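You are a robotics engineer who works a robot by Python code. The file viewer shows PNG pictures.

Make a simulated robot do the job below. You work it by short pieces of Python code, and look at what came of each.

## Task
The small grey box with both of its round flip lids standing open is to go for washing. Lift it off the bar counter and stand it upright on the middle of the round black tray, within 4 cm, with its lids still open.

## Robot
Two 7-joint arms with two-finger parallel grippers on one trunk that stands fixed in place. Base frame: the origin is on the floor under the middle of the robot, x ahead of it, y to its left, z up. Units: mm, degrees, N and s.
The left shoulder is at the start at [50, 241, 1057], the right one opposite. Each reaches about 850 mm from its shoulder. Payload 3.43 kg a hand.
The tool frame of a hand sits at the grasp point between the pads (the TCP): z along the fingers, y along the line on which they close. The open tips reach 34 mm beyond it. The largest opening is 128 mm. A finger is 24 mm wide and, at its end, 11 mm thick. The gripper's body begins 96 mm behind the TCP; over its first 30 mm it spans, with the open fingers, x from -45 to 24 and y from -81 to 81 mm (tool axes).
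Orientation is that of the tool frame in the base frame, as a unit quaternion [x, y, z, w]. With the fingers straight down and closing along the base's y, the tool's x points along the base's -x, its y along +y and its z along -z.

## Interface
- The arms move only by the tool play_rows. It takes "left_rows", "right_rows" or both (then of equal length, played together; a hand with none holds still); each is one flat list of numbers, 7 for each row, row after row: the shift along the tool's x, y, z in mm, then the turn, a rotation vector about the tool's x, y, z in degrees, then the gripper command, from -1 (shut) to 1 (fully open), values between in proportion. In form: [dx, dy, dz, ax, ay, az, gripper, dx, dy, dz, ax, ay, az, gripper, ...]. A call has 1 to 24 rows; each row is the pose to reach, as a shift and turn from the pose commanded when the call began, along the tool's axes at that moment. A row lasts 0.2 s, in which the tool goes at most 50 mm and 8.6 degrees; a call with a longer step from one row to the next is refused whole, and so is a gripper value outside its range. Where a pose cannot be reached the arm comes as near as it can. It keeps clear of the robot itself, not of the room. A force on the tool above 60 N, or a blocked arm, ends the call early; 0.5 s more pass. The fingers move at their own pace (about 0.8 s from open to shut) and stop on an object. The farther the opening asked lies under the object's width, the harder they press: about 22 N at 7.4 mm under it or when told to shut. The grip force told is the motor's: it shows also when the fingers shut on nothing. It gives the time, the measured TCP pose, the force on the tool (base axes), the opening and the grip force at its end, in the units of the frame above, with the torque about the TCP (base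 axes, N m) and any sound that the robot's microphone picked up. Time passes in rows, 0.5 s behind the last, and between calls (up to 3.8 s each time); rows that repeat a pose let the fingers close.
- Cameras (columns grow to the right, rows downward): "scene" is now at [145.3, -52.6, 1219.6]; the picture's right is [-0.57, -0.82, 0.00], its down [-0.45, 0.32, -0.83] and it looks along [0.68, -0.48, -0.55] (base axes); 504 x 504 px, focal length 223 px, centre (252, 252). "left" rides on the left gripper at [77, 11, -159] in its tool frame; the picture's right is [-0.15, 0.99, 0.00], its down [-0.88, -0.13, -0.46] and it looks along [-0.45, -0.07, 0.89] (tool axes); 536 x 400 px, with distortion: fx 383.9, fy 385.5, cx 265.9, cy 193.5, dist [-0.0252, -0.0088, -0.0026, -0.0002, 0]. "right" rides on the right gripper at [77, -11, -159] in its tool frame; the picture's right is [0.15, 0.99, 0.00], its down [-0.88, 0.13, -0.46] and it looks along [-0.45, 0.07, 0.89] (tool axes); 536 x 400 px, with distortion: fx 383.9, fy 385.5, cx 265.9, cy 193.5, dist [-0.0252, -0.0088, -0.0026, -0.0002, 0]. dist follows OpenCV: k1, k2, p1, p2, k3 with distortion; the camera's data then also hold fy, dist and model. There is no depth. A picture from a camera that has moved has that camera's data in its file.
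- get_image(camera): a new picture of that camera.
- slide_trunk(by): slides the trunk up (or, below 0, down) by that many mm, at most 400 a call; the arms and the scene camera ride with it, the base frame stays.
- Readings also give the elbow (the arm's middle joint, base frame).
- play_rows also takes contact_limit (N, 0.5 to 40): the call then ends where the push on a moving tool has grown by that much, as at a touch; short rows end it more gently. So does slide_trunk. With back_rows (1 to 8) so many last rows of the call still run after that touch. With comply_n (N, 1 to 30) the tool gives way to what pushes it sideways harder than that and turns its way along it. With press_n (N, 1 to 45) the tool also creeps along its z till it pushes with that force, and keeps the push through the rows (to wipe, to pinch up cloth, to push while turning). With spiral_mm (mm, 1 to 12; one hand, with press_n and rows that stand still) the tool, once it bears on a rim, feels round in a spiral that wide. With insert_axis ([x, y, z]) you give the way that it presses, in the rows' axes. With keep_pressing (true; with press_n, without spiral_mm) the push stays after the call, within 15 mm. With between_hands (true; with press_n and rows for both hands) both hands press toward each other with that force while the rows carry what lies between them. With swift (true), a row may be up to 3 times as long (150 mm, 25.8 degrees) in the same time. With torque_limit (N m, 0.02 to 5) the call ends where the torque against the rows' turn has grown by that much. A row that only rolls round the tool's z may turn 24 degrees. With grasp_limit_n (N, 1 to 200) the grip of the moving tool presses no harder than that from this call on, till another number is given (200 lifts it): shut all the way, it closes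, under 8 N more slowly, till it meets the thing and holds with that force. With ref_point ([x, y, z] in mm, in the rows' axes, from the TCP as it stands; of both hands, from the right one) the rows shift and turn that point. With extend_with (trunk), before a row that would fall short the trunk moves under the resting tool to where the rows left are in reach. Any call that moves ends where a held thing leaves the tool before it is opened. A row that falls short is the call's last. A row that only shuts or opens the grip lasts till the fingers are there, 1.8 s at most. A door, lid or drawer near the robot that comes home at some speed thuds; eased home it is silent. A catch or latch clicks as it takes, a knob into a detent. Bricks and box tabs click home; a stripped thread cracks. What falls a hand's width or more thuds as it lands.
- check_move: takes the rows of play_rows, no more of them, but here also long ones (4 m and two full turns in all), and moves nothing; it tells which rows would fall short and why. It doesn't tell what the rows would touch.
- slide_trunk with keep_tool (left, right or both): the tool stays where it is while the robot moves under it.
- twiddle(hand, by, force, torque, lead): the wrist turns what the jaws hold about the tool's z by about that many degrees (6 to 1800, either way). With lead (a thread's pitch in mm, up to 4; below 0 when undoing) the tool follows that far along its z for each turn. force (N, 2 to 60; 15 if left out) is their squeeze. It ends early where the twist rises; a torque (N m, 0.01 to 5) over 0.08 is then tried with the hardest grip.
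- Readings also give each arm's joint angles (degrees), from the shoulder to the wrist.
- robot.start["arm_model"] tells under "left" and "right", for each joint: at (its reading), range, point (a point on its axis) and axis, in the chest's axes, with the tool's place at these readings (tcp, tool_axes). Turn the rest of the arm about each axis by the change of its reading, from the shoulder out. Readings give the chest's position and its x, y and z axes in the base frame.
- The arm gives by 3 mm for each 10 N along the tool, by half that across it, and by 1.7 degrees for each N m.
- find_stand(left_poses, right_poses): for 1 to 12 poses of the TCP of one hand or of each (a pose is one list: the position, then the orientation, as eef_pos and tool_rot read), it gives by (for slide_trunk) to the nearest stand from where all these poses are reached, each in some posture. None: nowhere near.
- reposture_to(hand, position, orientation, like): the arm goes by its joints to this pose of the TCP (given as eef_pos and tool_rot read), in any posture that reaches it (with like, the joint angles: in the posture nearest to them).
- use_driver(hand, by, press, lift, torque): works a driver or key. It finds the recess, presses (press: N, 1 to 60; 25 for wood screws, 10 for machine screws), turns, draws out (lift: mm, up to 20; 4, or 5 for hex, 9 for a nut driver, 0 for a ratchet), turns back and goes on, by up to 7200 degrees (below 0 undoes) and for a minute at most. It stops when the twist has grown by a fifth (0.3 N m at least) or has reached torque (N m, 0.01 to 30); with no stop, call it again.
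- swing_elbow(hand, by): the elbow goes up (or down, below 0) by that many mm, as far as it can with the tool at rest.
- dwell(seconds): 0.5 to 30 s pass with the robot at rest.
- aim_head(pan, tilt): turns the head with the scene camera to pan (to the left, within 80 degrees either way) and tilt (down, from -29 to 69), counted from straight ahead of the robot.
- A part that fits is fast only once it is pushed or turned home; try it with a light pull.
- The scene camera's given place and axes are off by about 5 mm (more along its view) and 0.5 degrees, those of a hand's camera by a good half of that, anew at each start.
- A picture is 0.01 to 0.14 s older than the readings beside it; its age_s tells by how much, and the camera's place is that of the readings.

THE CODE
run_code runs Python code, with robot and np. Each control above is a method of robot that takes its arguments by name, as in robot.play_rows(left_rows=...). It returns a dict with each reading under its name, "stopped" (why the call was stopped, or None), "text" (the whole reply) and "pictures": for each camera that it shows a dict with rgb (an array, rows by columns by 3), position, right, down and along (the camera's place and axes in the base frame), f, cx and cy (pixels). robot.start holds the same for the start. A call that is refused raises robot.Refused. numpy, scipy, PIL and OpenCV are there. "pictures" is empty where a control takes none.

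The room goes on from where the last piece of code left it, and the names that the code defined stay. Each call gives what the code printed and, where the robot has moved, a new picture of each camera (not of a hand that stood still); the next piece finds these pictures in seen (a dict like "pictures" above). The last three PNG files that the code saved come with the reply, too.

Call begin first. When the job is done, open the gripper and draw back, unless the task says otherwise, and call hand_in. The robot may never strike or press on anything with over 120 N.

Request:
begin()

```text
The code runs in /workdir/runs/start0.
time_s: 0.0
left_eef_pos: [305.2, -6.7, 1251.8]
left_tool_rot: [-0.001, 1.0, -0.001, 0.0]
left_wrist_force: [-0.5, 0.7, -0.1]
left_ft_torque: [0.06, -0.01, 0.01]
left_width: 128.0
left_gripper_force: 0.0
left_joint angles: [159.1, -0.6, -109.3, 55.3, -21.6, 115.2, -119.9]
left_elbow: [166.7, 220.1, 1343.3]
right_eef_pos: [266.2, -350.5, 1124.8]
right_tool_rot: [-0.001, 1.0, -0.001, 0.0]
right_wrist_force: [0.2, -0.2, -0.3]
right_ft_torque: [0.0, -0.02, 0.01]
right_width: 127.8
right_gripper_force: 0.2
right_joint angles: [8.8, 121.9, 33.0, 108.5, -42.3, 112.9, -144.0]
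right_elbow: [42.3, -497.9, 1228.9]
trunk travel left (down, up): [-228.0, 173.0]
chest position: [-0.4, 1.0, 1056.7]
chest axes: [[1.0, 0.0002, 0.0], [-0.0002, 1.0, 0.0], [0.0, 0.0, 1.0]]
head pan, tilt: [-34.9, 33.6]
at 0 s; pictures: scene, right, left
```

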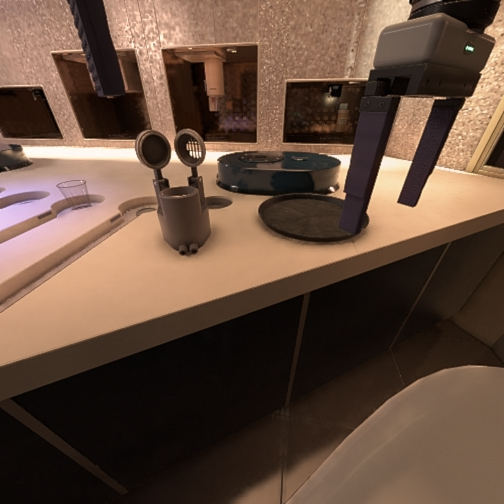

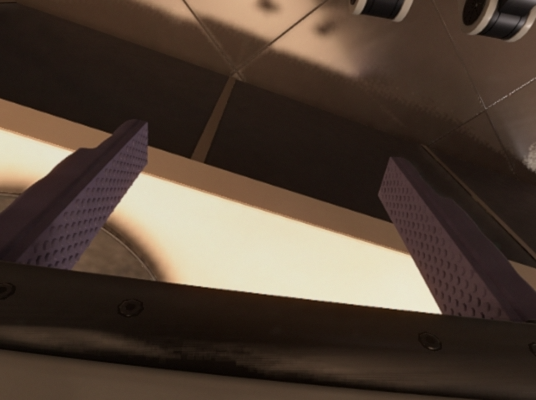

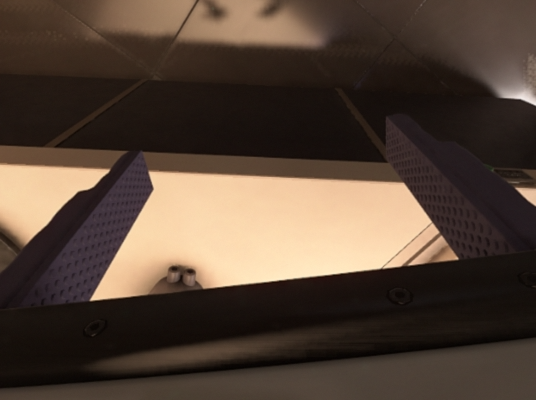

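```python
from PIL import Image
import cv2
print(robot.start.keys())
for k,v in robot.start['pictures'].items():
    print(k,{a:b for a,b in v.items() if a!='rgb'})
print(robot.start['arm_model'])
im=robot.start['pictures']['scene']['rgb']
Image.fromarray(im).crop((110,100,390,280)).resize((1400,900),Image.BICUBIC).save('a.png')
Image.fromarray(im).resize((1008,1008),Image.BICUBIC).save('b.png')
```

```text
dict_keys(['stopped', 'text', 'time_s', 'left_eef_pos', 'left_tool_rot', 'left_wrist_force', 'left_ft_torque', 'left_width', 'left_gripper_force', 'left_joint angles', 'left_elbow', 'right_eef_pos', 'right_tool_rot', 'right_wrist_force', 'right_ft_torque', 'right_width', 'right_gripper_force', 'right_joint angles', 'right_elbow', 'trunk travel left (down, up)', 'chest position', 'chest axes', 'head pan, tilt', 'pictures', 'arm_model'])
scene {'position': array([ 145.3,  -52.6, 1219.6]), 'right': array([-0.5726, -0.8198,  0.    ]), 'down': array([-0.4534,  0.3166, -0.8332]), 'along': array([ 0.6831, -0.4771, -0.553 ]), 'f': 222.9, 'cx': 252.0, 'cy': 252.0, 'age_s': 0.024}
right {'position': array([ 189.7, -360.9, 1284.3]), 'right': array([-1.478e-01,  9.891e-01, -3.000e-04]), 'down': array([0.88  , 0.1317, 0.4562]), 'along': array([ 0.4512,  0.0672, -0.8899]), 'f': 383.9, 'cx': 265.9, 'cy': 193.5, 'fy': 385.5, 'dist': array([-0.0252, -0.0088, -0.0026, -0.0002,  0.    ]), 'model': 'radial', 'age_s': 0.024}
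left {'position': array([ 228.1,    6.1, 1413. ]), 'right': array([ 0.1422,  0.9899, -0.0049]), 'down': array([ 0.8806, -0.1242,  0.4575]), 'along': array([ 0.4521, -0.0693, -0.8892]), 'f': 383.9, 'cx': 265.9, 'cy': 193.5, 'fy': 385.5, 'dist': array([-0.0252, -0.0088, -0.0026, -0.0002,  0.    ]), 'model': 'radial', 'age_s': 0.018}
{'left': {'at': [159.11, -0.59, -109.25, 55.26, -21.59, 115.16, -119.92], 'range': [[-66.0, 170.0], [-23.0, 147.0], [-147.0, 147.0], [2.0, 144.0], [-164.0, 164.0], [-115.0, 115.0], [-172.0, 172.0]], 'point': [[50.0, 176.8, 0.0], [50.0, 241.2, 0.0], [83.2, 240.2, 86.9], [166.6, 219.1, 287.1], [212.6, 154.6, 345.0], [305.1, -4.8, 432.4], [305.1, -5.0, 377.4]], 'axis': [[0.0, -1.0, 0.0], [-0.9343, 0.0, 0.3566], [-0.3566, 0.0103, -0.9342], [0.8832, 0.3297, -0.3335], [-0.4535, 0.7816, -0.4283], [0.8652, 0.5014, -0.0011], [-0.0008, 0.0035, 1.0]], 'slides': [False, False, False, False, False, False, False], 'tcp': [305.2, -5.7, 196.4], 'tool_axes': [[-1.0, -0.003, -0.0008], [-0.003, 1.0, -0.0035], [0.0008, -0.0035, -1.0]]}, 'right': {'at': [8.82, 121.92, 33.03, 108.47, -42.3, 112.92, -143.98], 'range': [[-66.0, 170.0], [-23.0, 147.0], [-147.0, 147.0], [2.0, 144.0], [-164.0, 164.0], [-115.0, 115.0], [-172.0, 172.0]], 'point': [[50.0, -176.7, 0.0], [50.0, -241.1, 0.0], [42.5, -320.1, 48.6], [40.0, -498.5, 173.7], [114.7, -460.7, 224.7], [266.6, -350.1, 304.3], [266.6, -350.1, 249.3]], 'axis': [[0.0, -1.0, 0.0], [-0.9882, 0.0, -0.1533], [-0.0811, -0.8488, 0.5225], [-0.6477, 0.4433, 0.6197], [0.7443, 0.5422, 0.39], [-0.5888, 0.8083, 0.0], [0.0005, 0.0004, -1.0]], 'slides': [False, False, False, False, False, False, False], 'tcp': [266.7, -350.0, 68.3], 'tool_axes': [[-1.0, -0.0009, -0.0005], [-0.0009, 1.0, 0.0004], [0.0005, 0.0004, -1.0]]}}
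at 0 s; pictures: a.png, b.png
```

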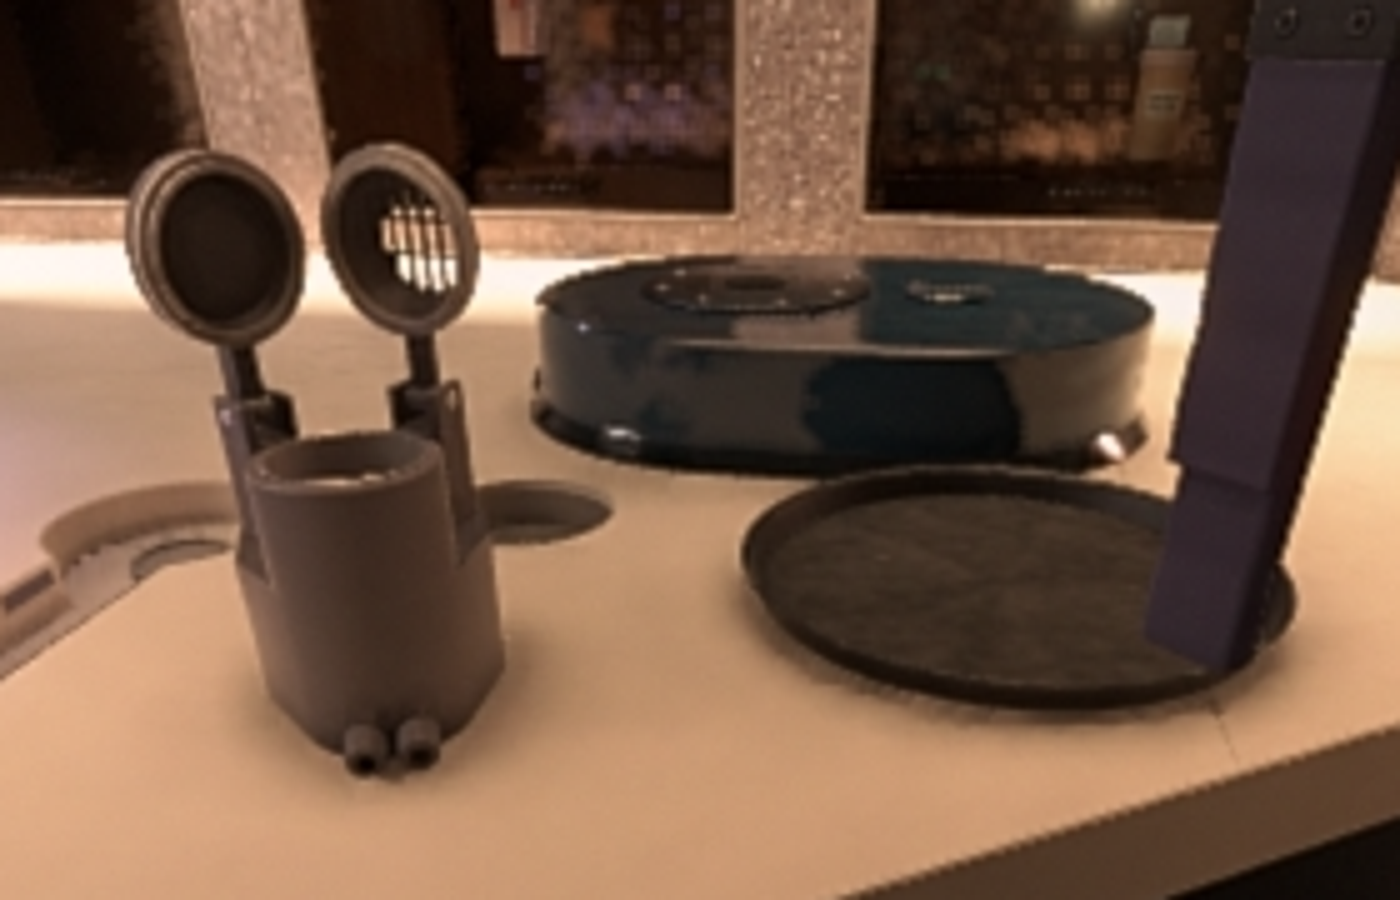

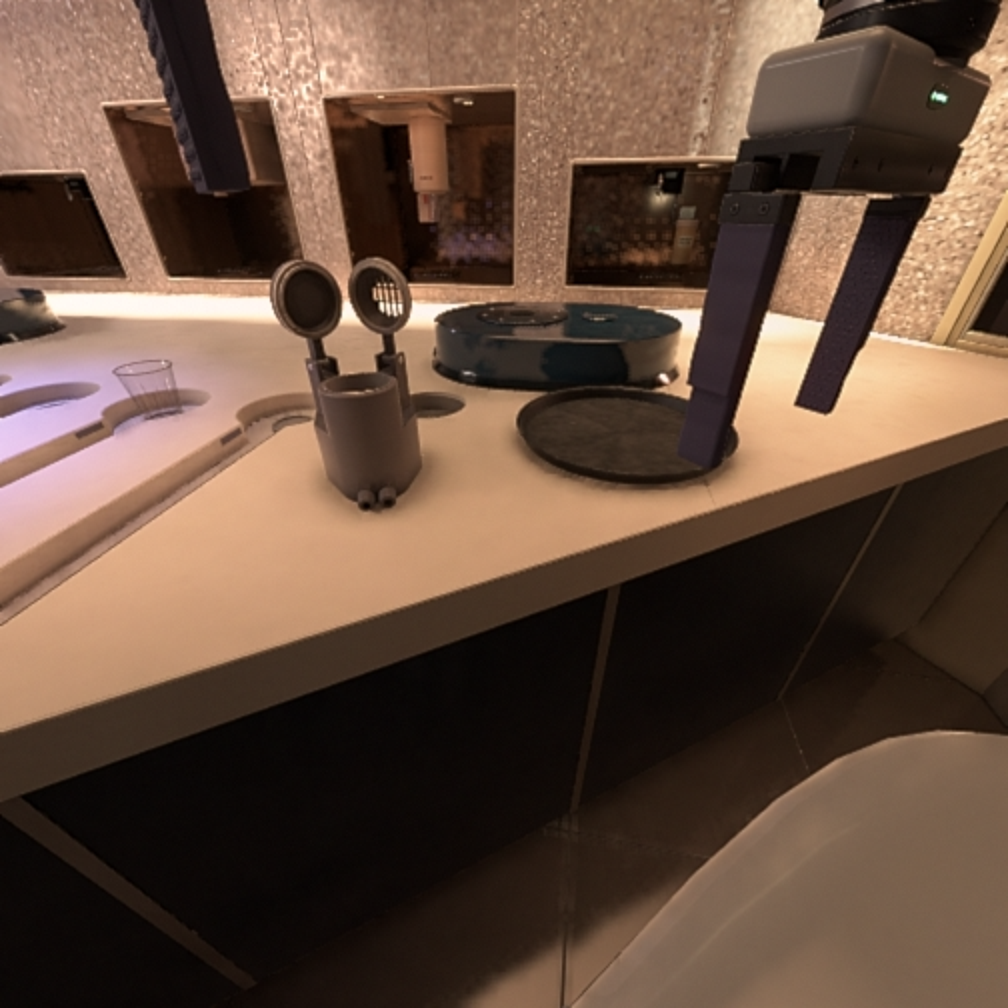

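```python
from scipy.spatial.transform import Rotation as Rot
def ray(p,u,v):
    if 'dist' in p and p.get('dist') is not None:
        K=np.array([[p['f'],0,p['cx']],[0,p['fy'],p['cy']],[0,0,1]])
        x,y=cv2.undistortPoints(np.array([[[u,v]]],float),K,np.array(p['dist']))[0,0]
    else:
        x=(u-p['cx'])/p['f'];y=(v-p['cy'])/p['f']
    d=np.array(p['along'])+x*np.array(p['right'])+y*np.array(p['down'])
    return np.array(p['position'],float),d/np.linalg.norm(d)
def tri(*obs):
    A=np.zeros((3,3));b=np.zeros(3);rs=[]
    for p,u,v in obs:
        o,d=ray(p,u,v);M=np.eye(3)-np.outer(d,d);A+=M;b+=M@o;rs.append((o,M))
    X=np.linalg.solve(A,b)
    return X.round(1),[round(float(np.linalg.norm(M@(X-o))),1) for o,M in rs]
def onz(p,u,v,z):
    o,d=ray(p,u,v);return (o+d*(z-o[2])/d[2]).round(1)
def proj(p,X):
    X=np.atleast_2d(np.array(X,float))-p['position']
    c=np.stack([X@p['right'],X@p['down'],X@p['along']],1)
    if 'dist' in p and p.get('dist') is not None:
        K=np.array([[p['f'],0,p['cx']],[0,p['fy'],p['cy']],[0,0,1]])
        return cv2.projectPoints(c,np.zeros(3),np.zeros(3),K,np.array(p['dist']))[0][:,0]
    return c[:,:2]/c[:,2:]*p['f']+[p['cx'],p['cy']]
def crop(p,box,s,name,gamma=1.0,grid=20):
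    im=(255*(p['rgb']/255.)**gamma).astype(np.uint8)
    c=np.array(Image.fromarray(im).crop(box).resize((int((box[2]-box[0])*s),int((box[3]-box[1])*s)),Image.BICUBIC))
    if grid:
        for u in range((box[0]//grid+1)*grid,box[2],grid):
            x=int((u+.5-box[0])*s);cv2.line(c,(x,0),(x,10),(0,255,0),1);cv2.putText(c,str(u),(x-12,22),0,0.4,(0,255,0),1)
        for v in range((box[1]//grid+1)*grid,box[3],grid):
            y=int((v+.5-box[1])*s);cv2.line(c,(0,y),(10,y),(0,255,0),1);cv2.putText(c,str(v),(12,y+4),0,0.4,(0,255,0),1)
    Image.fromarray(c).save(name)
S0=robot.start['pictures']['scene'];L0=robot.start['pictures']['left'];R0=robot.start['pictures']['right']
print(tri((S0,183,250),(L0,190,274)))
print(tri((S0,194,249),(L0,174,273)))
# seam in the counter top edge
for z in (980,1000,1020):
    print(z,onz(S0,0,366,z),onz(S0,300,269,z),onz(S0,503,212,z),onz(L0,200,170,z),onz(L0,400,180,z),onz(R0,200,185,z),onz(R0,380,245,z))
crop(L0,(120,230,240,320),8,'a.png')
```

```text
(array([ 594.5, -169.8,  936. ]), [0.3, 0.3])
(array([ 593.8, -196.3,  929.8]), [0.3, 0.3])
980 [414.1  97.1 980. ] [ 349.4 -297.2  980. ] [ 216.4 -917.9  980. ] [ 404.9 -103.4  980. ] [453.1 140.7 980. ] [ 344.3 -396.6  980. ] [ 382.6 -221.4  980. ]
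1000 [ 391.7   84.6 1000. ] [ 332.4 -276.8 1000. ] [ 210.4 -845.6 1000. ] [ 396.7  -98.4 1000. ] [ 442.7  134.5 1000. ] [ 334.2 -394.3 1000. ] [ 369.9 -230.5 1000. ]
1020 [ 369.2   72.1 1020. ] [ 315.3 -256.4 1020. ] [ 204.5 -773.4 1020. ] [ 388.5  -93.3 1020. ] [ 432.3  128.3 1020. ] [ 324.  -391.9 1020. ] [ 357.3 -239.7 1020. ]
at 0 s; pictures: a.png
```

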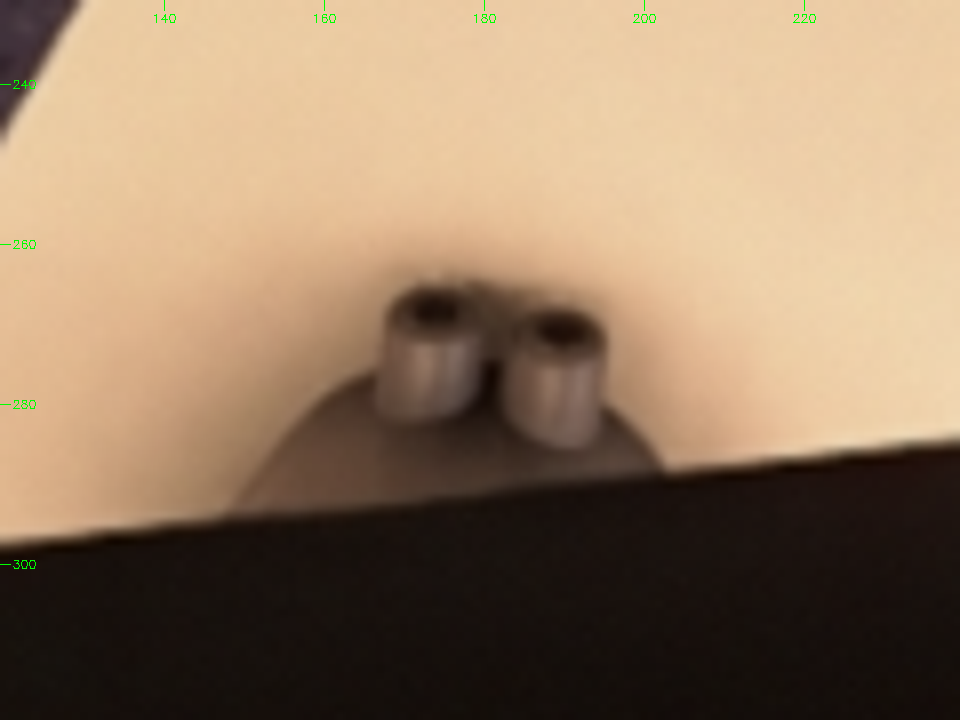

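```python
print(tri((S0,182.3,252),(L0,189.5,270.5)))
print(tri((S0,194.4,250),(L0,174,268)))
for z in (900,920,940):
    print(z,onz(S0,0,366,z),onz(S0,300,269,z),onz(S0,503,212,z),onz(L0,200,170,z),onz(L0,400,180,z),onz(R0,200,185,z),onz(R0,380,245,z))
    print(' tray',[onz(S0,u,v,z+15) for u,v in [(258.5,211),(369,221),(310,193),(322,238)]])
    print(' box',[onz(S0,u,v,z) for u,v in [(163,237),(211,232),(188,254)]])
```

```text
(array([ 586.7, -166.9,  936.9]), [1.3, 1.3])
(array([ 579.9, -191.9,  935.7]), [0.2, 0.2])
900 [503.9 147.  900. ] [ 417.6 -378.9  900. ] [  240.1 -1206.8   900. ] [ 437.5 -123.6  900. ] [494.7 165.6 900. ] [ 385. -406.  900.] [ 433.3 -184.7  900. ]
 tray [array([ 716.6, -478.7,  915. ]), array([ 455.8, -715.6,  915. ]), array([ 744.6, -761.9,  915. ]), array([ 468.8, -511.6,  915. ])]
 box [array([ 751.3, -162.6,  900. ]), array([ 699.4, -289.6,  900. ]), array([ 626.3, -188.8,  900. ])]
920 [481.4 134.6 920. ] [ 400.5 -358.5  920. ] [  234.2 -1134.5   920. ] [ 429.4 -118.6  920. ] [484.3 159.4 920. ] [ 374.8 -403.6  920. ] [ 420.6 -193.9  920. ]
 tray [array([ 679.1, -450.8,  935. ]), array([ 435.4, -672.1,  935. ]), array([ 705.3, -715.4,  935. ]), array([ 447.6, -481.5,  935. ])]
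 box [array([ 713.4, -155.7,  920. ]), array([ 664.7, -274.8,  920. ]), array([ 596.2, -180.3,  920. ])]
940 [459.  122.1 940. ] [ 383.5 -338.1  940. ] [  228.2 -1062.3   940. ] [ 421.2 -113.5  940. ] [473.9 153.2 940. ] [ 364.6 -401.3  940. ] [ 408. -203.  940.]
 tray [array([ 641.6, -422.8,  955. ]), array([ 415. , -628.5,  955. ]), array([ 665.9, -668.8,  955. ]), array([ 426.3, -451.3,  955. ])]
 box [array([ 675.5, -148.9,  940. ]), array([ 630., -260.,  940.]), array([ 566.1, -171.8,  940. ])]
at 0 s; pictures: none, as the robot has not moved
```

```python
ims=[];heads={}
for pan,tilt in [(35,25),(-5,25),(-70,30),(-20,25)]:
    r=robot.aim_head(pan=pan,tilt=tilt)
    p=robot.get_image(camera='scene')['pictures']['scene'];heads[(pan,tilt)]=p;ims.append(p['rgb'])
print(r['text'])
Image.fromarray(np.vstack([np.hstack(ims[:2]),np.hstack(ims[2:])])).resize((1512,1512),Image.BICUBIC).save('a.png')
```

```text
time_s: 6.6
left_eef_pos: [305.2, -6.8, 1251.8]
left_tool_rot: [-0.001, 1.0, -0.001, 0.0]
left_wrist_force: [-0.6, -0.2, 0.4]
left_ft_torque: [-0.02, -0.01, 0.0]
left_width: 128.0
left_gripper_force: 0.0
left_joint angles: [159.1, -0.6, -109.3, 55.3, -21.6, 115.2, -119.9]
left_elbow: [166.7, 220.1, 1343.3]
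right_eef_pos: [266.1, -350.5, 1124.8]
right_tool_rot: [-0.001, 1.0, -0.001, 0.0]
right_wrist_force: [0.3, 0.0, -0.5]
right_ft_torque: [0.02, -0.02, 0.02]
right_width: 127.8
right_gripper_force: 0.1
right_joint angles: [8.8, 121.9, 33.0, 108.5, -42.3, 112.9, -144.0]
right_elbow: [42.3, -497.9, 1228.9]
trunk travel left (down, up): [-228.0, 173.0]
chest position: [-0.4, 1.0, 1056.7]
chest axes: [[1.0, 0.0, 0.0], [0.0, 1.0, 0.0], [0.0, 0.0, 1.0]]
head pan, tilt: [-20.0, 24.9]
at 7 s; pictures: scene, a.png
```

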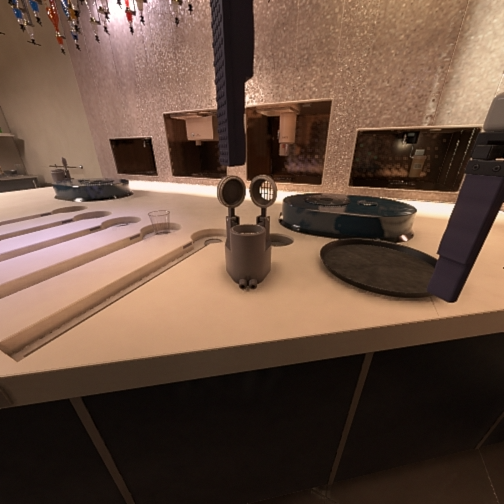

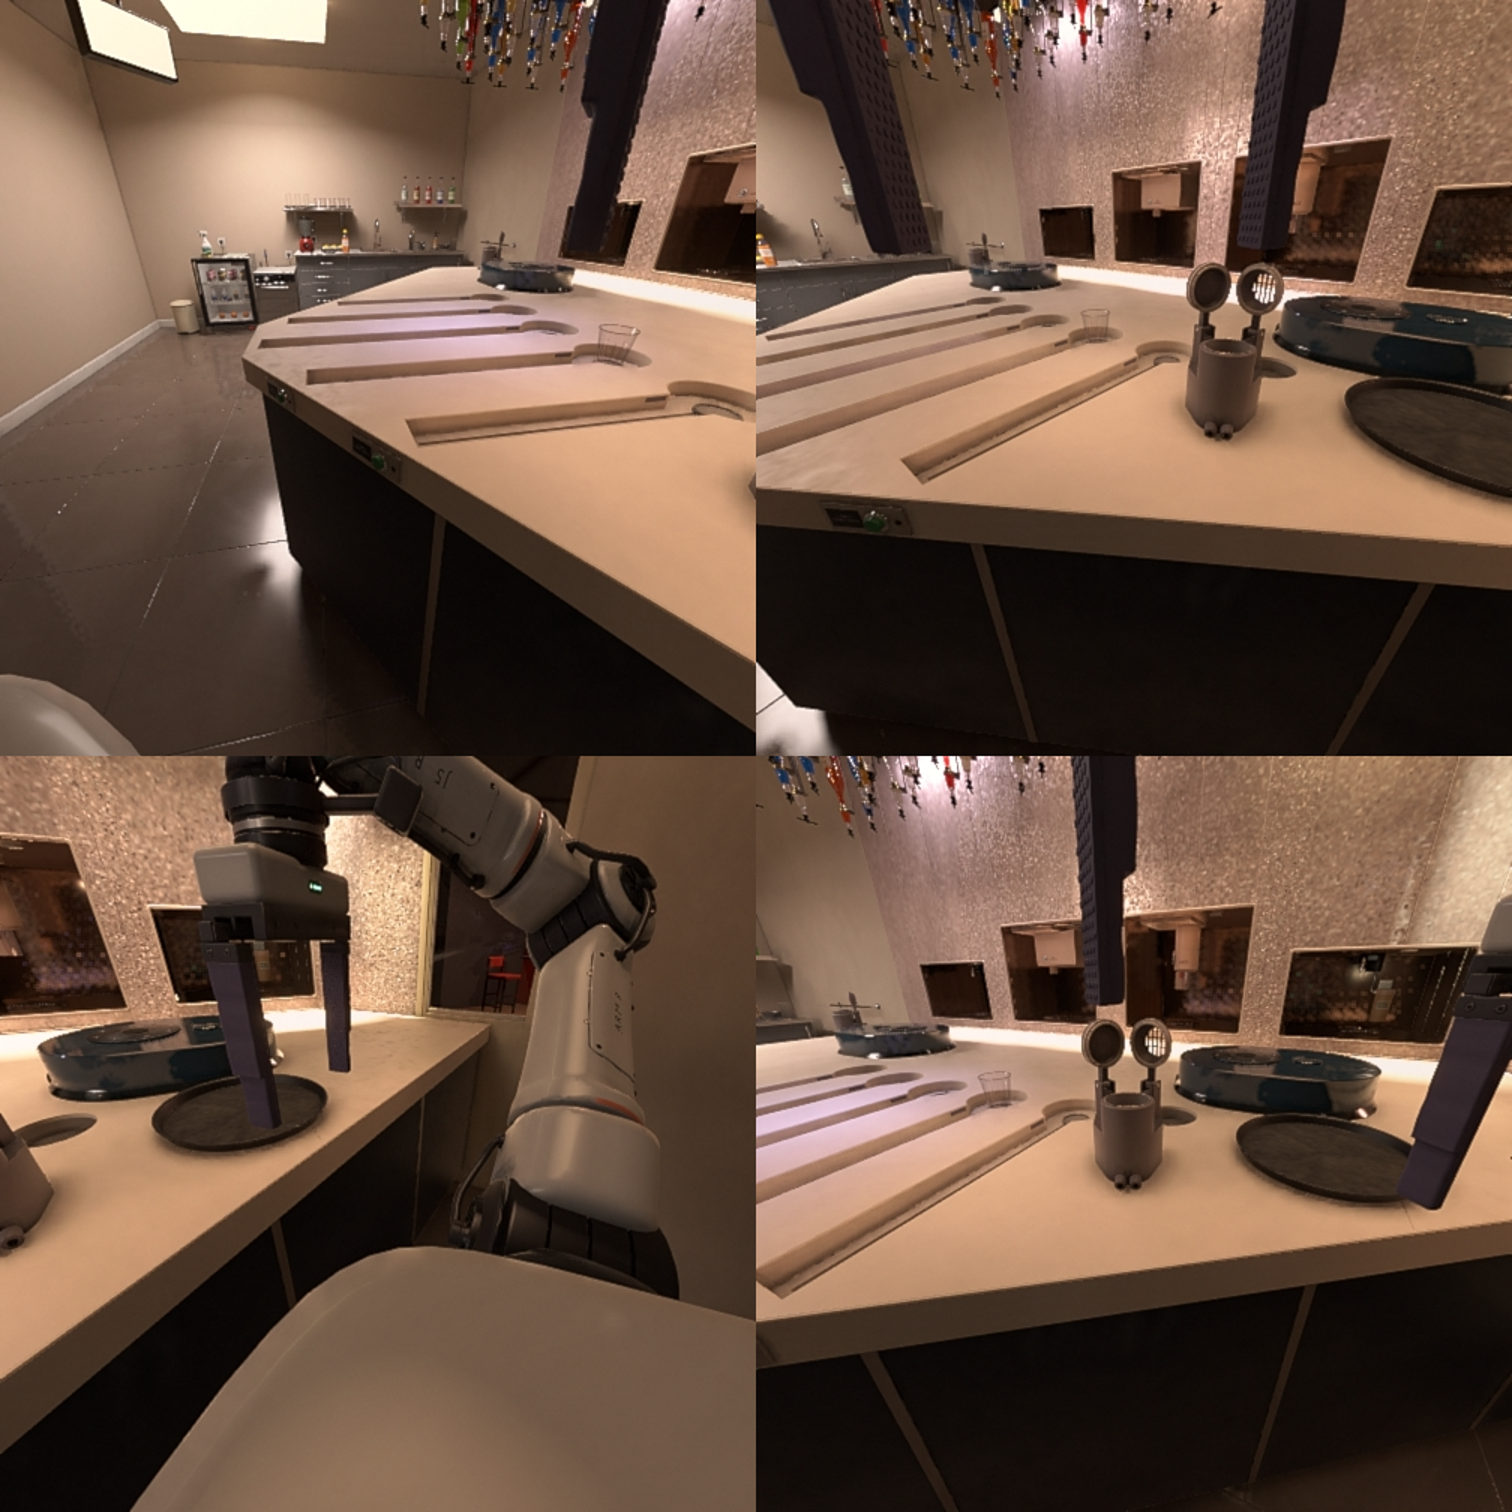

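```python
state=dict(r)
def upd(r):
    for k,v in r.items():
        if k not in('pictures',): state[k]=v
    return r
def pose(h): return np.array(state[h+'_eef_pos'],float),Rot.from_quat(state[h+'_tool_rot'])
def ori(yaw,pitch,up=False,roll=0):
    # tool z: heading yaw, pitch below horizontal. up=True: camera above the hand
    y,p=np.radians([yaw,pitch])
    z=np.array([np.cos(y)*np.cos(p),np.sin(y)*np.cos(p),-np.sin(p)])
    ty=np.array([-np.sin(y),np.cos(y),0])*(-1 if up else 1)
    x=np.cross(ty,z)
    return Rot.from_matrix(np.stack([x,ty,z],1))*Rot.from_euler('z',roll,degrees=True)
grip={'left':1.0,'right':1.0}
def mkrows(h,P,R=None,step=30,astep=6,g=None,ease=False):
    p0,R0_=pose(h)
    if R is None:R=R0_
    d=R0_.inv().apply(np.array(P,float)-p0);rv=np.degrees((R0_.inv()*R).as_rotvec())
    n=int(max(1,np.ceil(np.linalg.norm(d)/step),np.ceil(np.linalg.norm(rv)/astep)))
    g=grip[h] if g is None else g
    rows=[]
    for i in range(1,n+1):
        t=i/n
        if ease:t=0.5-0.5*np.cos(np.pi*t)
        rows+=list(d*t)+list(rv*t)+[g]
    return [float(x) for x in rows]
def chk(h,P,R=None):
    rows=mkrows(h,P,R,step=45,astep=8)
    if len(rows)>168: rows=mkrows(h,P,R,step=100,astep=20)
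    return robot.check_move(**{h+'_rows':rows})['text']
def brief(r,h):
    print('t',r['time_s'],'stopped',r['stopped'],*[(k[len(h)+1:],r[k]) for k in r if k.startswith(h+'_')],'chest',r['chest position'])
def go(h,P,R=None,step=30,astep=6,g=None,ease=False,**kw):
    rows=mkrows(h,P,R,step,astep,g,ease)
    assert len(rows)<=168,len(rows)/7
    if g is not None: grip[h]=g
    r=upd(robot.play_rows(**{h+'_rows':rows},**kw));brief(r,h);return r
def pic(c): return robot.get_image(camera=c)['pictures'][c]
print(ori(0,90).as_quat())
print(chk('left',[450,-20,1270],ori(-35,60)))
print(chk('right',[400,-370,1200],ori(25,55)))
for up in (False,True):
  for pitch in (10,30,45):
    ps=[[620,-195,1010,*ori(-17,pitch,up).as_quat()],[560,-580,1010,*ori(-17,pitch,up).as_quat()]]
    print(up,pitch,robot.find_stand(right_poses=[[float(x) for x in p] for p in ps])['text'])
```

```text
[0.000000e+00 1.000000e+00 0.000000e+00 3.061617e-17]
every row is in reach
every row is in reach
False 10 by: 0.0
False 30 by: 0.0
False 45 by: 0.0
True 10 by: 0.0
True 30 by: 0.0
True 45 by: 0.0
at 7 s; pictures: scene
```

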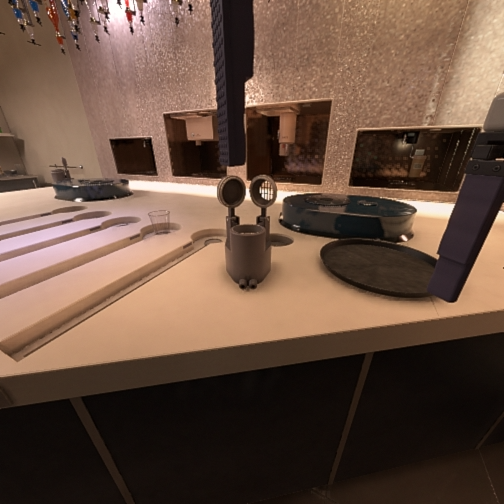

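```python
go('left',[490,-20,1260],ori(-40,65))
go('right',[440,-370,1200],ori(35,60))
L1=pic('left');R1=pic('right')
```

```text
t 8.7 stopped None ('eef_pos', [490.1, -19.7, 1262.1]) ('tool_rot', [0.336, 0.916, -0.074, 0.205]) ('wrist_force', [-0.9, -0.2, -0.2]) ('ft_torque', [-0.02, -0.01, 0.03]) ('width', 128.0) ('gripper_force', 0.1) ('joint angles', [142.8, -0.5, -100.5, 39.4, -48.5, 98.0, -173.0]) ('elbow', [240.5, 216.4, 1302.5]) chest [-0.6, 1.0, 1057.2]
t 10.7 stopped None ('eef_pos', [403.1, -366.4, 1181.8]) ('tool_rot', [-0.228, 0.952, 0.063, 0.193]) ('wrist_force', [-0.3, 0.3, 0.1]) ('ft_torque', [-0.01, -0.03, 0.03]) ('width', 127.8) ('gripper_force', 0.1) ('joint angles', [-44.2, 115.9, 97.9, 86.9, -67.5, 115.1, -172.6]) ('elbow', [157.0, -511.2, 1169.4]) chest [-0.5, 1.1, 1056.3]
at 11 s; pictures: scene, right, left
```

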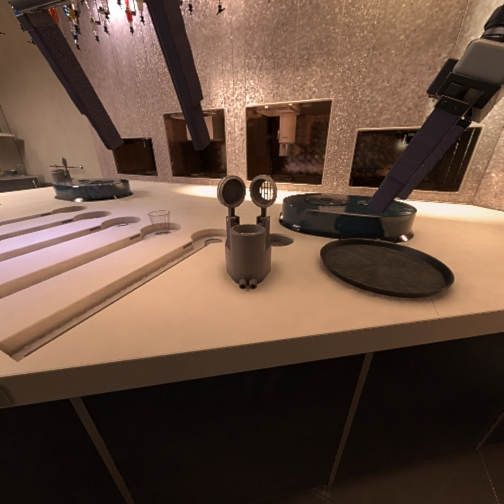

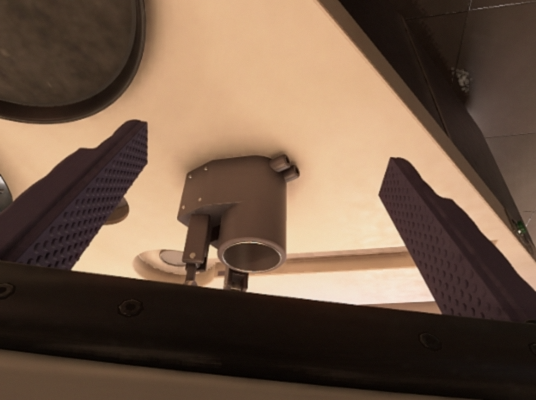

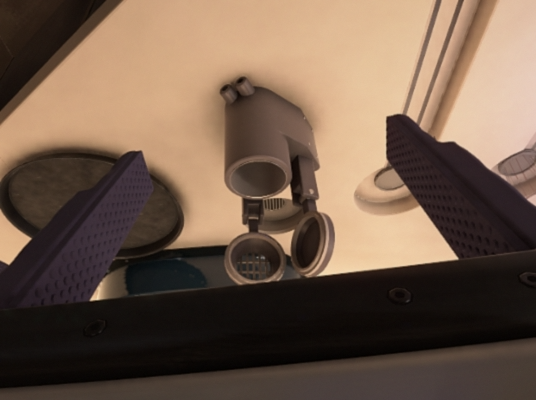

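```python
S1=pic('scene')
crop(L1,(190,60,370,300),5,'a.png',0.7)
crop(R1,(150,130,320,300),6,'b.png',0.7)
crop(S1,(200,165,300,300),8,'c.png',0.7,10)
```

```text
at 11 s; pictures: a.png, b.png, c.png
```

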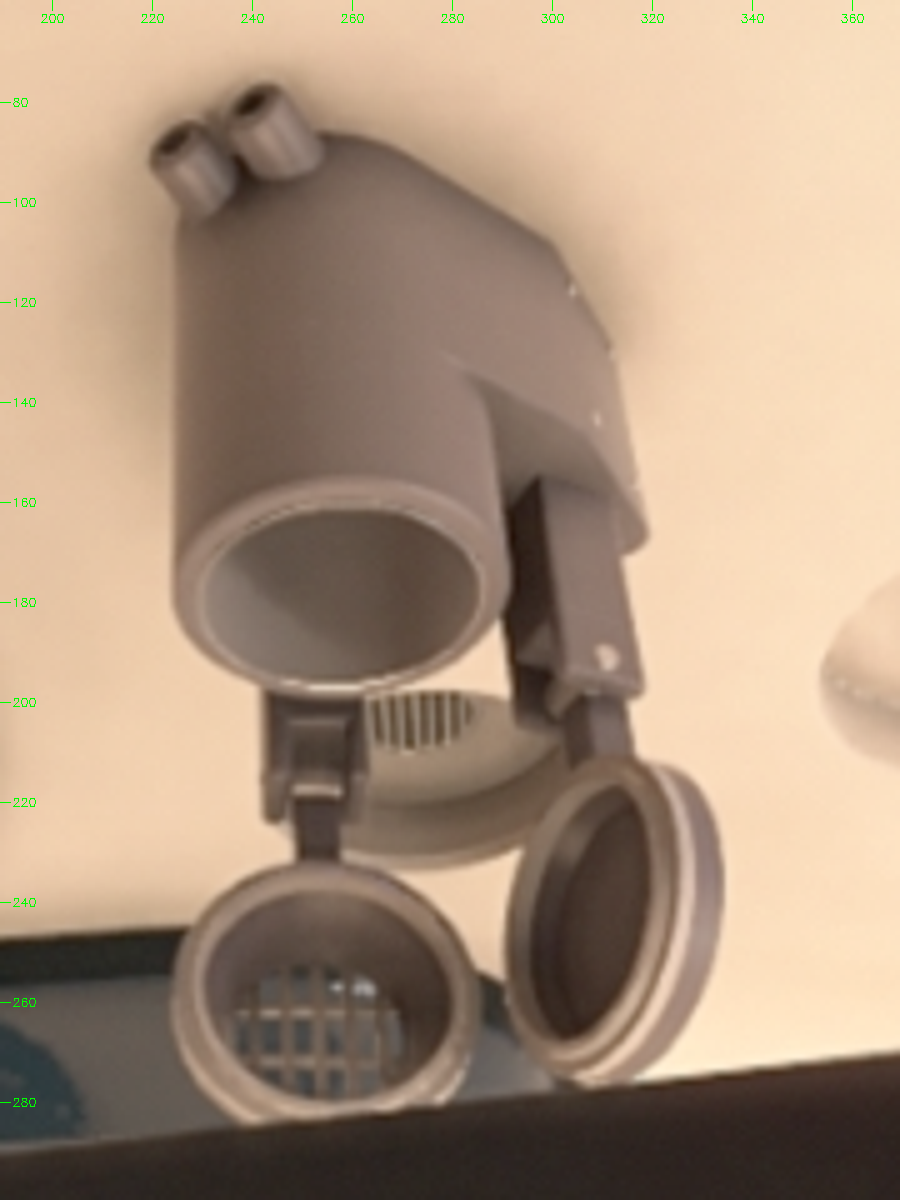

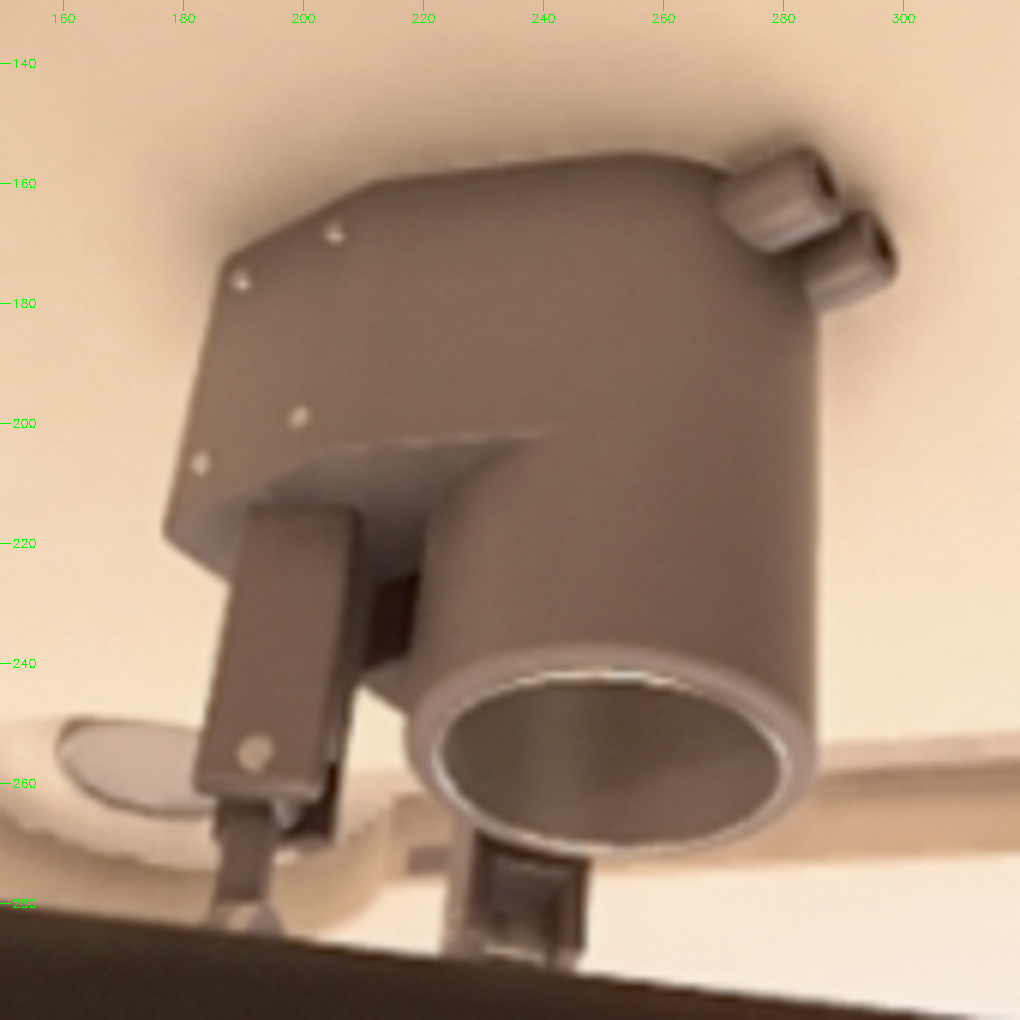

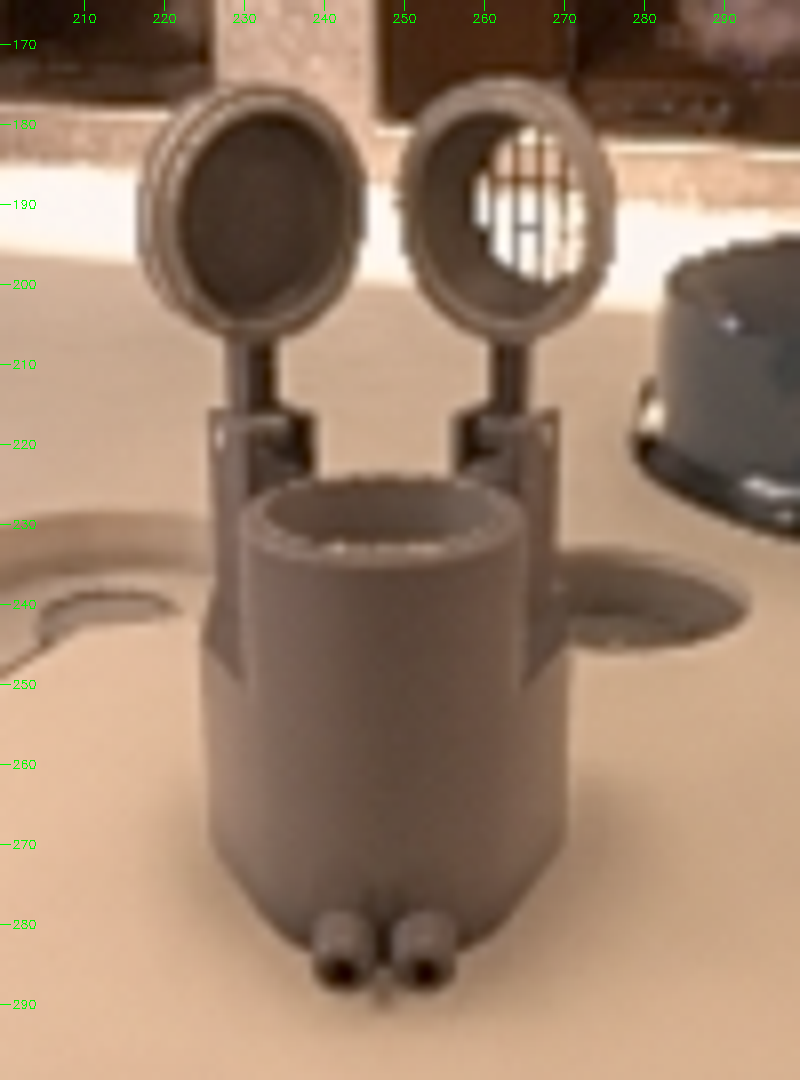

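```python
C,e=tri((L1,257.7,178.8),(R1,251.3,256.3));print('rim',C,e,tri((L1,257.7,178.8),(R1,251.3,256.3),(S1,247.3,228.7)))
n1=tri((L1,224.9,87.5),(R1,286.5,159.8));n2=tri((L1,240.5,80.1),(R1,296.2,170.5));print(n1,n2, proj(S1,[n1[0],n2[0]]))
for p,pts in ((L1,[(224,178),(291.5,176),(257,154.5),(229.5,178),(286,178)]),(R1,[(216.5,254),(285.5,257),(251,236.3),(221.8,255),(280.8,257)])):
    print([round(np.linalg.norm(onz(p,u,v,C[2])[:2]-C[:2]),1) for u,v in pts])
for z in (915,920,925):
    print(z,'R',[onz(R1,u,v,z) for u,v in [(186,172.5),(212,159.3),(255,154.3)]],'L',[onz(L1,u,v,z) for u,v in [(299,107.5),(311,127),(262,86.5)]])
print('lid grid',tri((L1,254.5,258),(S1,262.5,190)),'lid solid',tri((L1,306.5,243),(S1,231.5,190.5)))
print('pins',tri((L1,310.3,190.8),(S1,226.5,218.5)),tri((R1,191.8,254.5),(S1,267.5,218)))
crop(L1,(0,130,200,280),5,'a.png',0.6)
crop(S1,(310,225,470,310),7,'b.png',0.6,10)
crop(R1,(0,0,170,140),6,'c.png',0.6)
```

```text
rim [ 666.5 -208.  1041. ] [1.3, 1.3] (array([ 666. , -206.8, 1044.8]), [3.5, 3.0, 5.2])
(array([ 602.9, -197.2,  908.6]), [1.6, 1.6]) (array([ 611.8, -172.6,  909.3]), [1.5, 1.5]) [[253.04637596 289.6868808 ]
 [242.73379927 289.47158236]]
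[np.float64(45.8), np.float64(45.4), np.float64(48.8), np.float64(38.5), np.float64(37.8)]
[np.float64(46.4), np.float64(44.2), np.float64(45.7), np.float64(39.6), np.float64(38.1)]
915 R [array([ 710. , -304.4,  915. ]), array([ 662.3, -286.7,  915. ]), array([ 617.4, -242.9,  915. ])] L [array([ 707.4, -149.9,  915. ]), array([ 751.3, -165.1,  915. ]), array([ 638.2, -157.4,  915. ])]
920 R [array([ 704.6, -306.2,  920. ]), array([ 657.4, -288.6,  920. ]), array([ 613.1, -245.5,  920. ])] L [array([ 703.9, -147.4,  920. ]), array([ 747.3, -162.4,  920. ]), array([ 635.5, -154.9,  920. ])]
925 R [array([ 699.1, -307.9,  925. ]), array([ 652.6, -290.6,  925. ]), array([ 608.9, -248. ,  925. ])] L [array([ 700.5, -144.9,  925. ]), array([ 743.4, -159.8,  925. ]), array([ 632.8, -152.3,  925. ])]
lid grid (array([ 689.3, -251.3, 1136.5]), [3.7, 3.7]) lid solid (array([ 712.9, -179.3, 1137.8]), [0.9, 0.9])
pins (array([ 716. , -163.1, 1066. ]), [1.6, 1.6]) (array([ 698.9, -277.1, 1056.2]), [5.8, 5.8])
at 11 s; pictures: a.png, b.png, c.png
```

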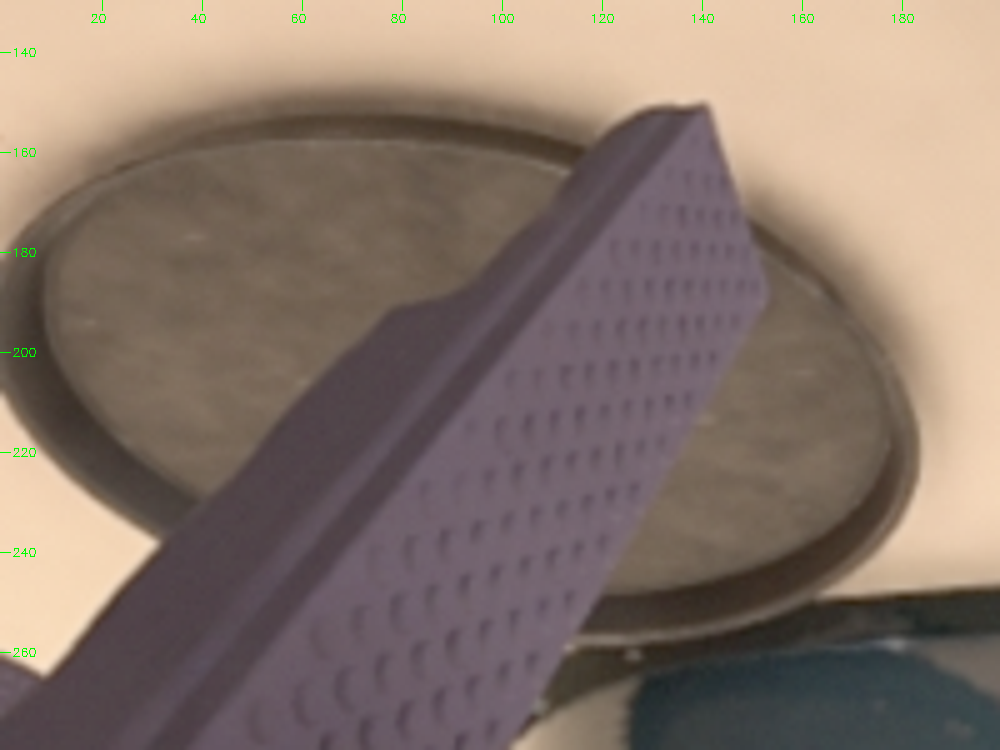

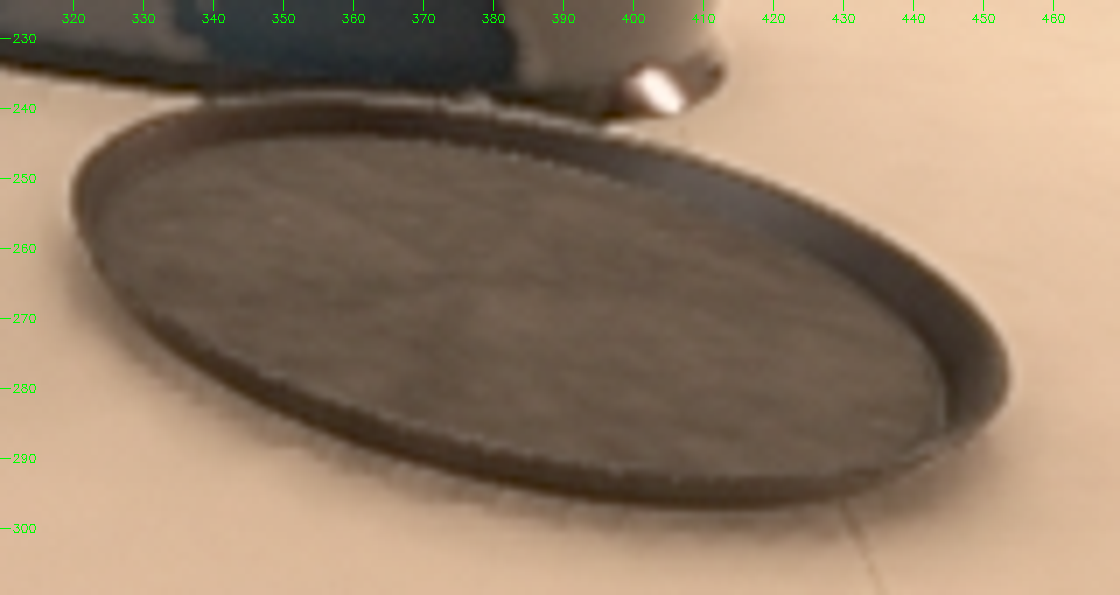

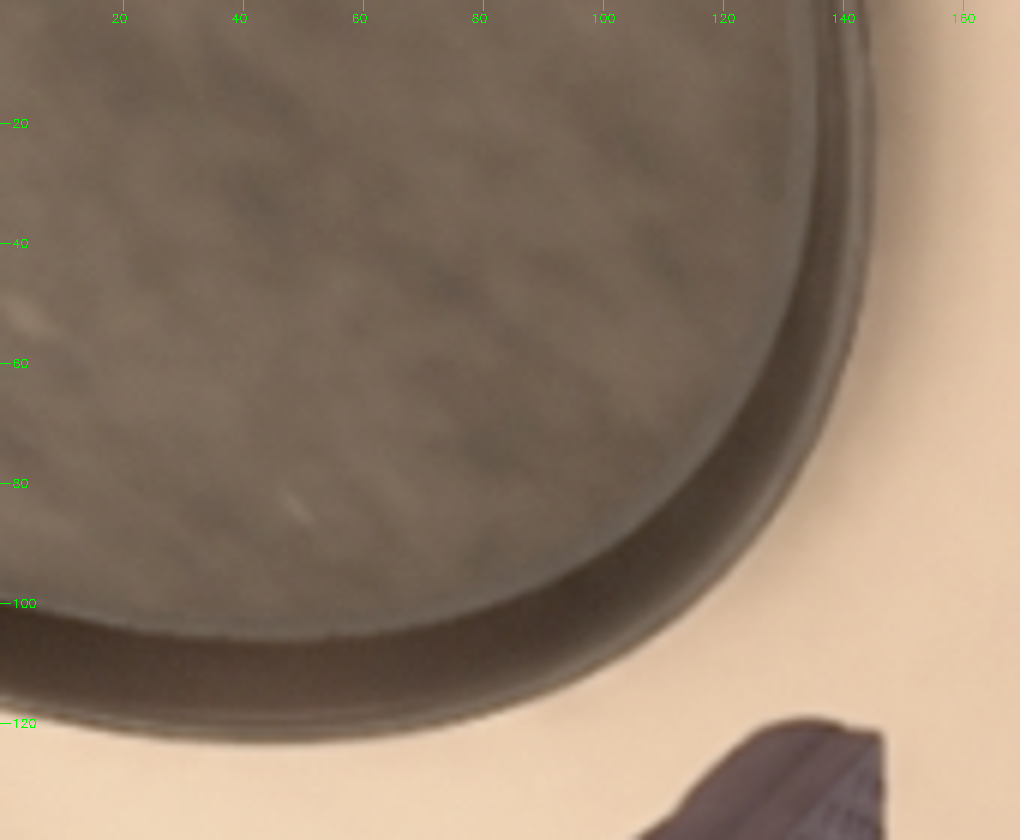

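```python
from scipy.optimize import least_squares
def cp(box,s,pts): return [(box[0]+x/s-.5,box[1]+y/s-.5) for x,y in pts]
Lr=cp((0,130),5,[(160,543),(60,465),(3,385),(840,590),(900,520),(920,450),(890,355),(820,280),(700,637),(600,645),(350,136),(200,148),(500,155)])
Rr=cp((0,0),6,[(100,730),(260,744),(450,722),(650,632),(780,500),(850,350),(876,150)])
Sr=cp((310,225),7,[(71,190),(130,125),(330,90),(600,130),(800,190),(950,280),(1010,375),(950,445),(700,478),(450,445),(200,345)])
Lf=cp((0,130),5,[(200,498),(90,410),(43,300),(700,590),(850,525),(892,440)])
Rf=cp((0,0),6,[(100,622),(270,643),(450,618),(620,540),(750,400),(815,200)])
def fit(obs):
    def f(x):
        return np.concatenate([[np.linalg.norm((lambda o,d:o+d*(x[2]-o[2])/d[2])(*ray(p,u,v))[:2]-x[:2])-x[3] for u,v in pts] for p,pts in obs])
    s=least_squares(f,[600,-620,915,150]);return s.x.round(1),s.fun.round(1)
print(fit([(L1,Lr),(R1,Rr)]));print(fit([(L1,Lr),(R1,Rr),(S1,Sr)]));print(fit([(L1,Lf),(R1,Rf)]))
for z in (895,900,905):
    print(z,'R',[onz(R1,u,v,z) for u,v in [(186,172.5),(212,159.3),(255,154.3)]],'L',[onz(L1,u,v,z) for u,v in [(299,107.5),(311,127),(262,86.5)]])
for z in (970,980,990):
    print(z,'R',[onz(R1,u,v,z) for u,v in [(177,217),(205,203.5),(240,201.5)]],'L',[onz(L1,u,v,z) for u,v in [(308,150),(319,166),(280,132)]])
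```

```text
(array([ 587.3, -599.1,  919.8,  173.5]), array([ 0.8, -0.4,  0.5,  1.7, -3.4, -2.1,  0.7,  2.4,  0.1, -2.3,  0.8,
        1.5, -1.2,  2.9,  2.3,  0.8, -0.9, -1.2, -1.3, -1.7]))
(array([ 582.8, -589.5,  933.9,  169.5]), array([ -9.9,  -8.1,  -3.9,  -2.3,  -2.7,   2. ,   8.1,  11.5,  -8.7,
       -13.2,   9.7,   8.4,   8.8,  -7.1,  -7.7,  -8.7,  -9. ,  -7.7,
        -6.2,  -4.9,   2.6,   7.1,  17.6,  10.3,  13.2,   5.2,   0.3,
        -3.5,  -3.9,   1.6,   1.1]))
(array([ 587.9, -599.5,  902.1,  160.5]), array([-2.6,  0.4,  2.5, -0.1,  1.2, -1.7,  0.7,  1.6,  0.2, -0.4, -0.5,
       -1.2]))
895 R [array([ 732. , -297.4,  895. ]), array([ 681.7, -278.7,  895. ]), array([ 634.5, -232.7,  895. ])] L [array([ 721.2, -159.8,  895. ]), array([ 766.9, -175.7,  895. ]), array([ 649. , -167.7,  895. ])]
900 R [array([ 726.5, -299.1,  900. ]), array([ 676.8, -280.7,  900. ]), array([ 630.2, -235.2,  900. ])] L [array([ 717.7, -157.3,  900. ]), array([ 763., -173.,  900.]), array([ 646.3, -165.1,  900. ])]
905 R [array([ 721. , -300.9,  905. ]), array([ 672. , -282.7,  905. ]), array([ 625.9, -237.8,  905. ])] L [array([ 714.3, -154.9,  905. ]), array([ 759.1, -170.4,  905. ]), array([ 643.6, -162.6,  905. ])]
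970 R [array([ 746. , -291.9,  970. ]), array([ 692.1, -274.1,  970. ]), array([ 658.6, -237.3,  970. ])] L [array([ 739. , -170.2,  970. ]), array([ 779.6, -183.8,  970. ]), array([ 680.3, -170.6,  970. ])]
980 R [array([ 732.1, -296.4,  980. ]), array([ 679.9, -279.1,  980. ]), array([ 647.4, -243.4,  980. ])] L [array([ 730.4, -164.1,  980. ]), array([ 770. , -177.3,  980. ]), array([ 673.1, -164.4,  980. ])]
990 R [array([ 718.2, -300.9,  990. ]), array([ 667.6, -284.1,  990. ]), array([ 636.1, -249.6,  990. ])] L [array([ 721.8, -157.9,  990. ]), array([ 760.4, -170.8,  990. ]), array([ 666. , -158.3,  990. ])]
at 11 s; pictures: none, as the robot has not moved
```

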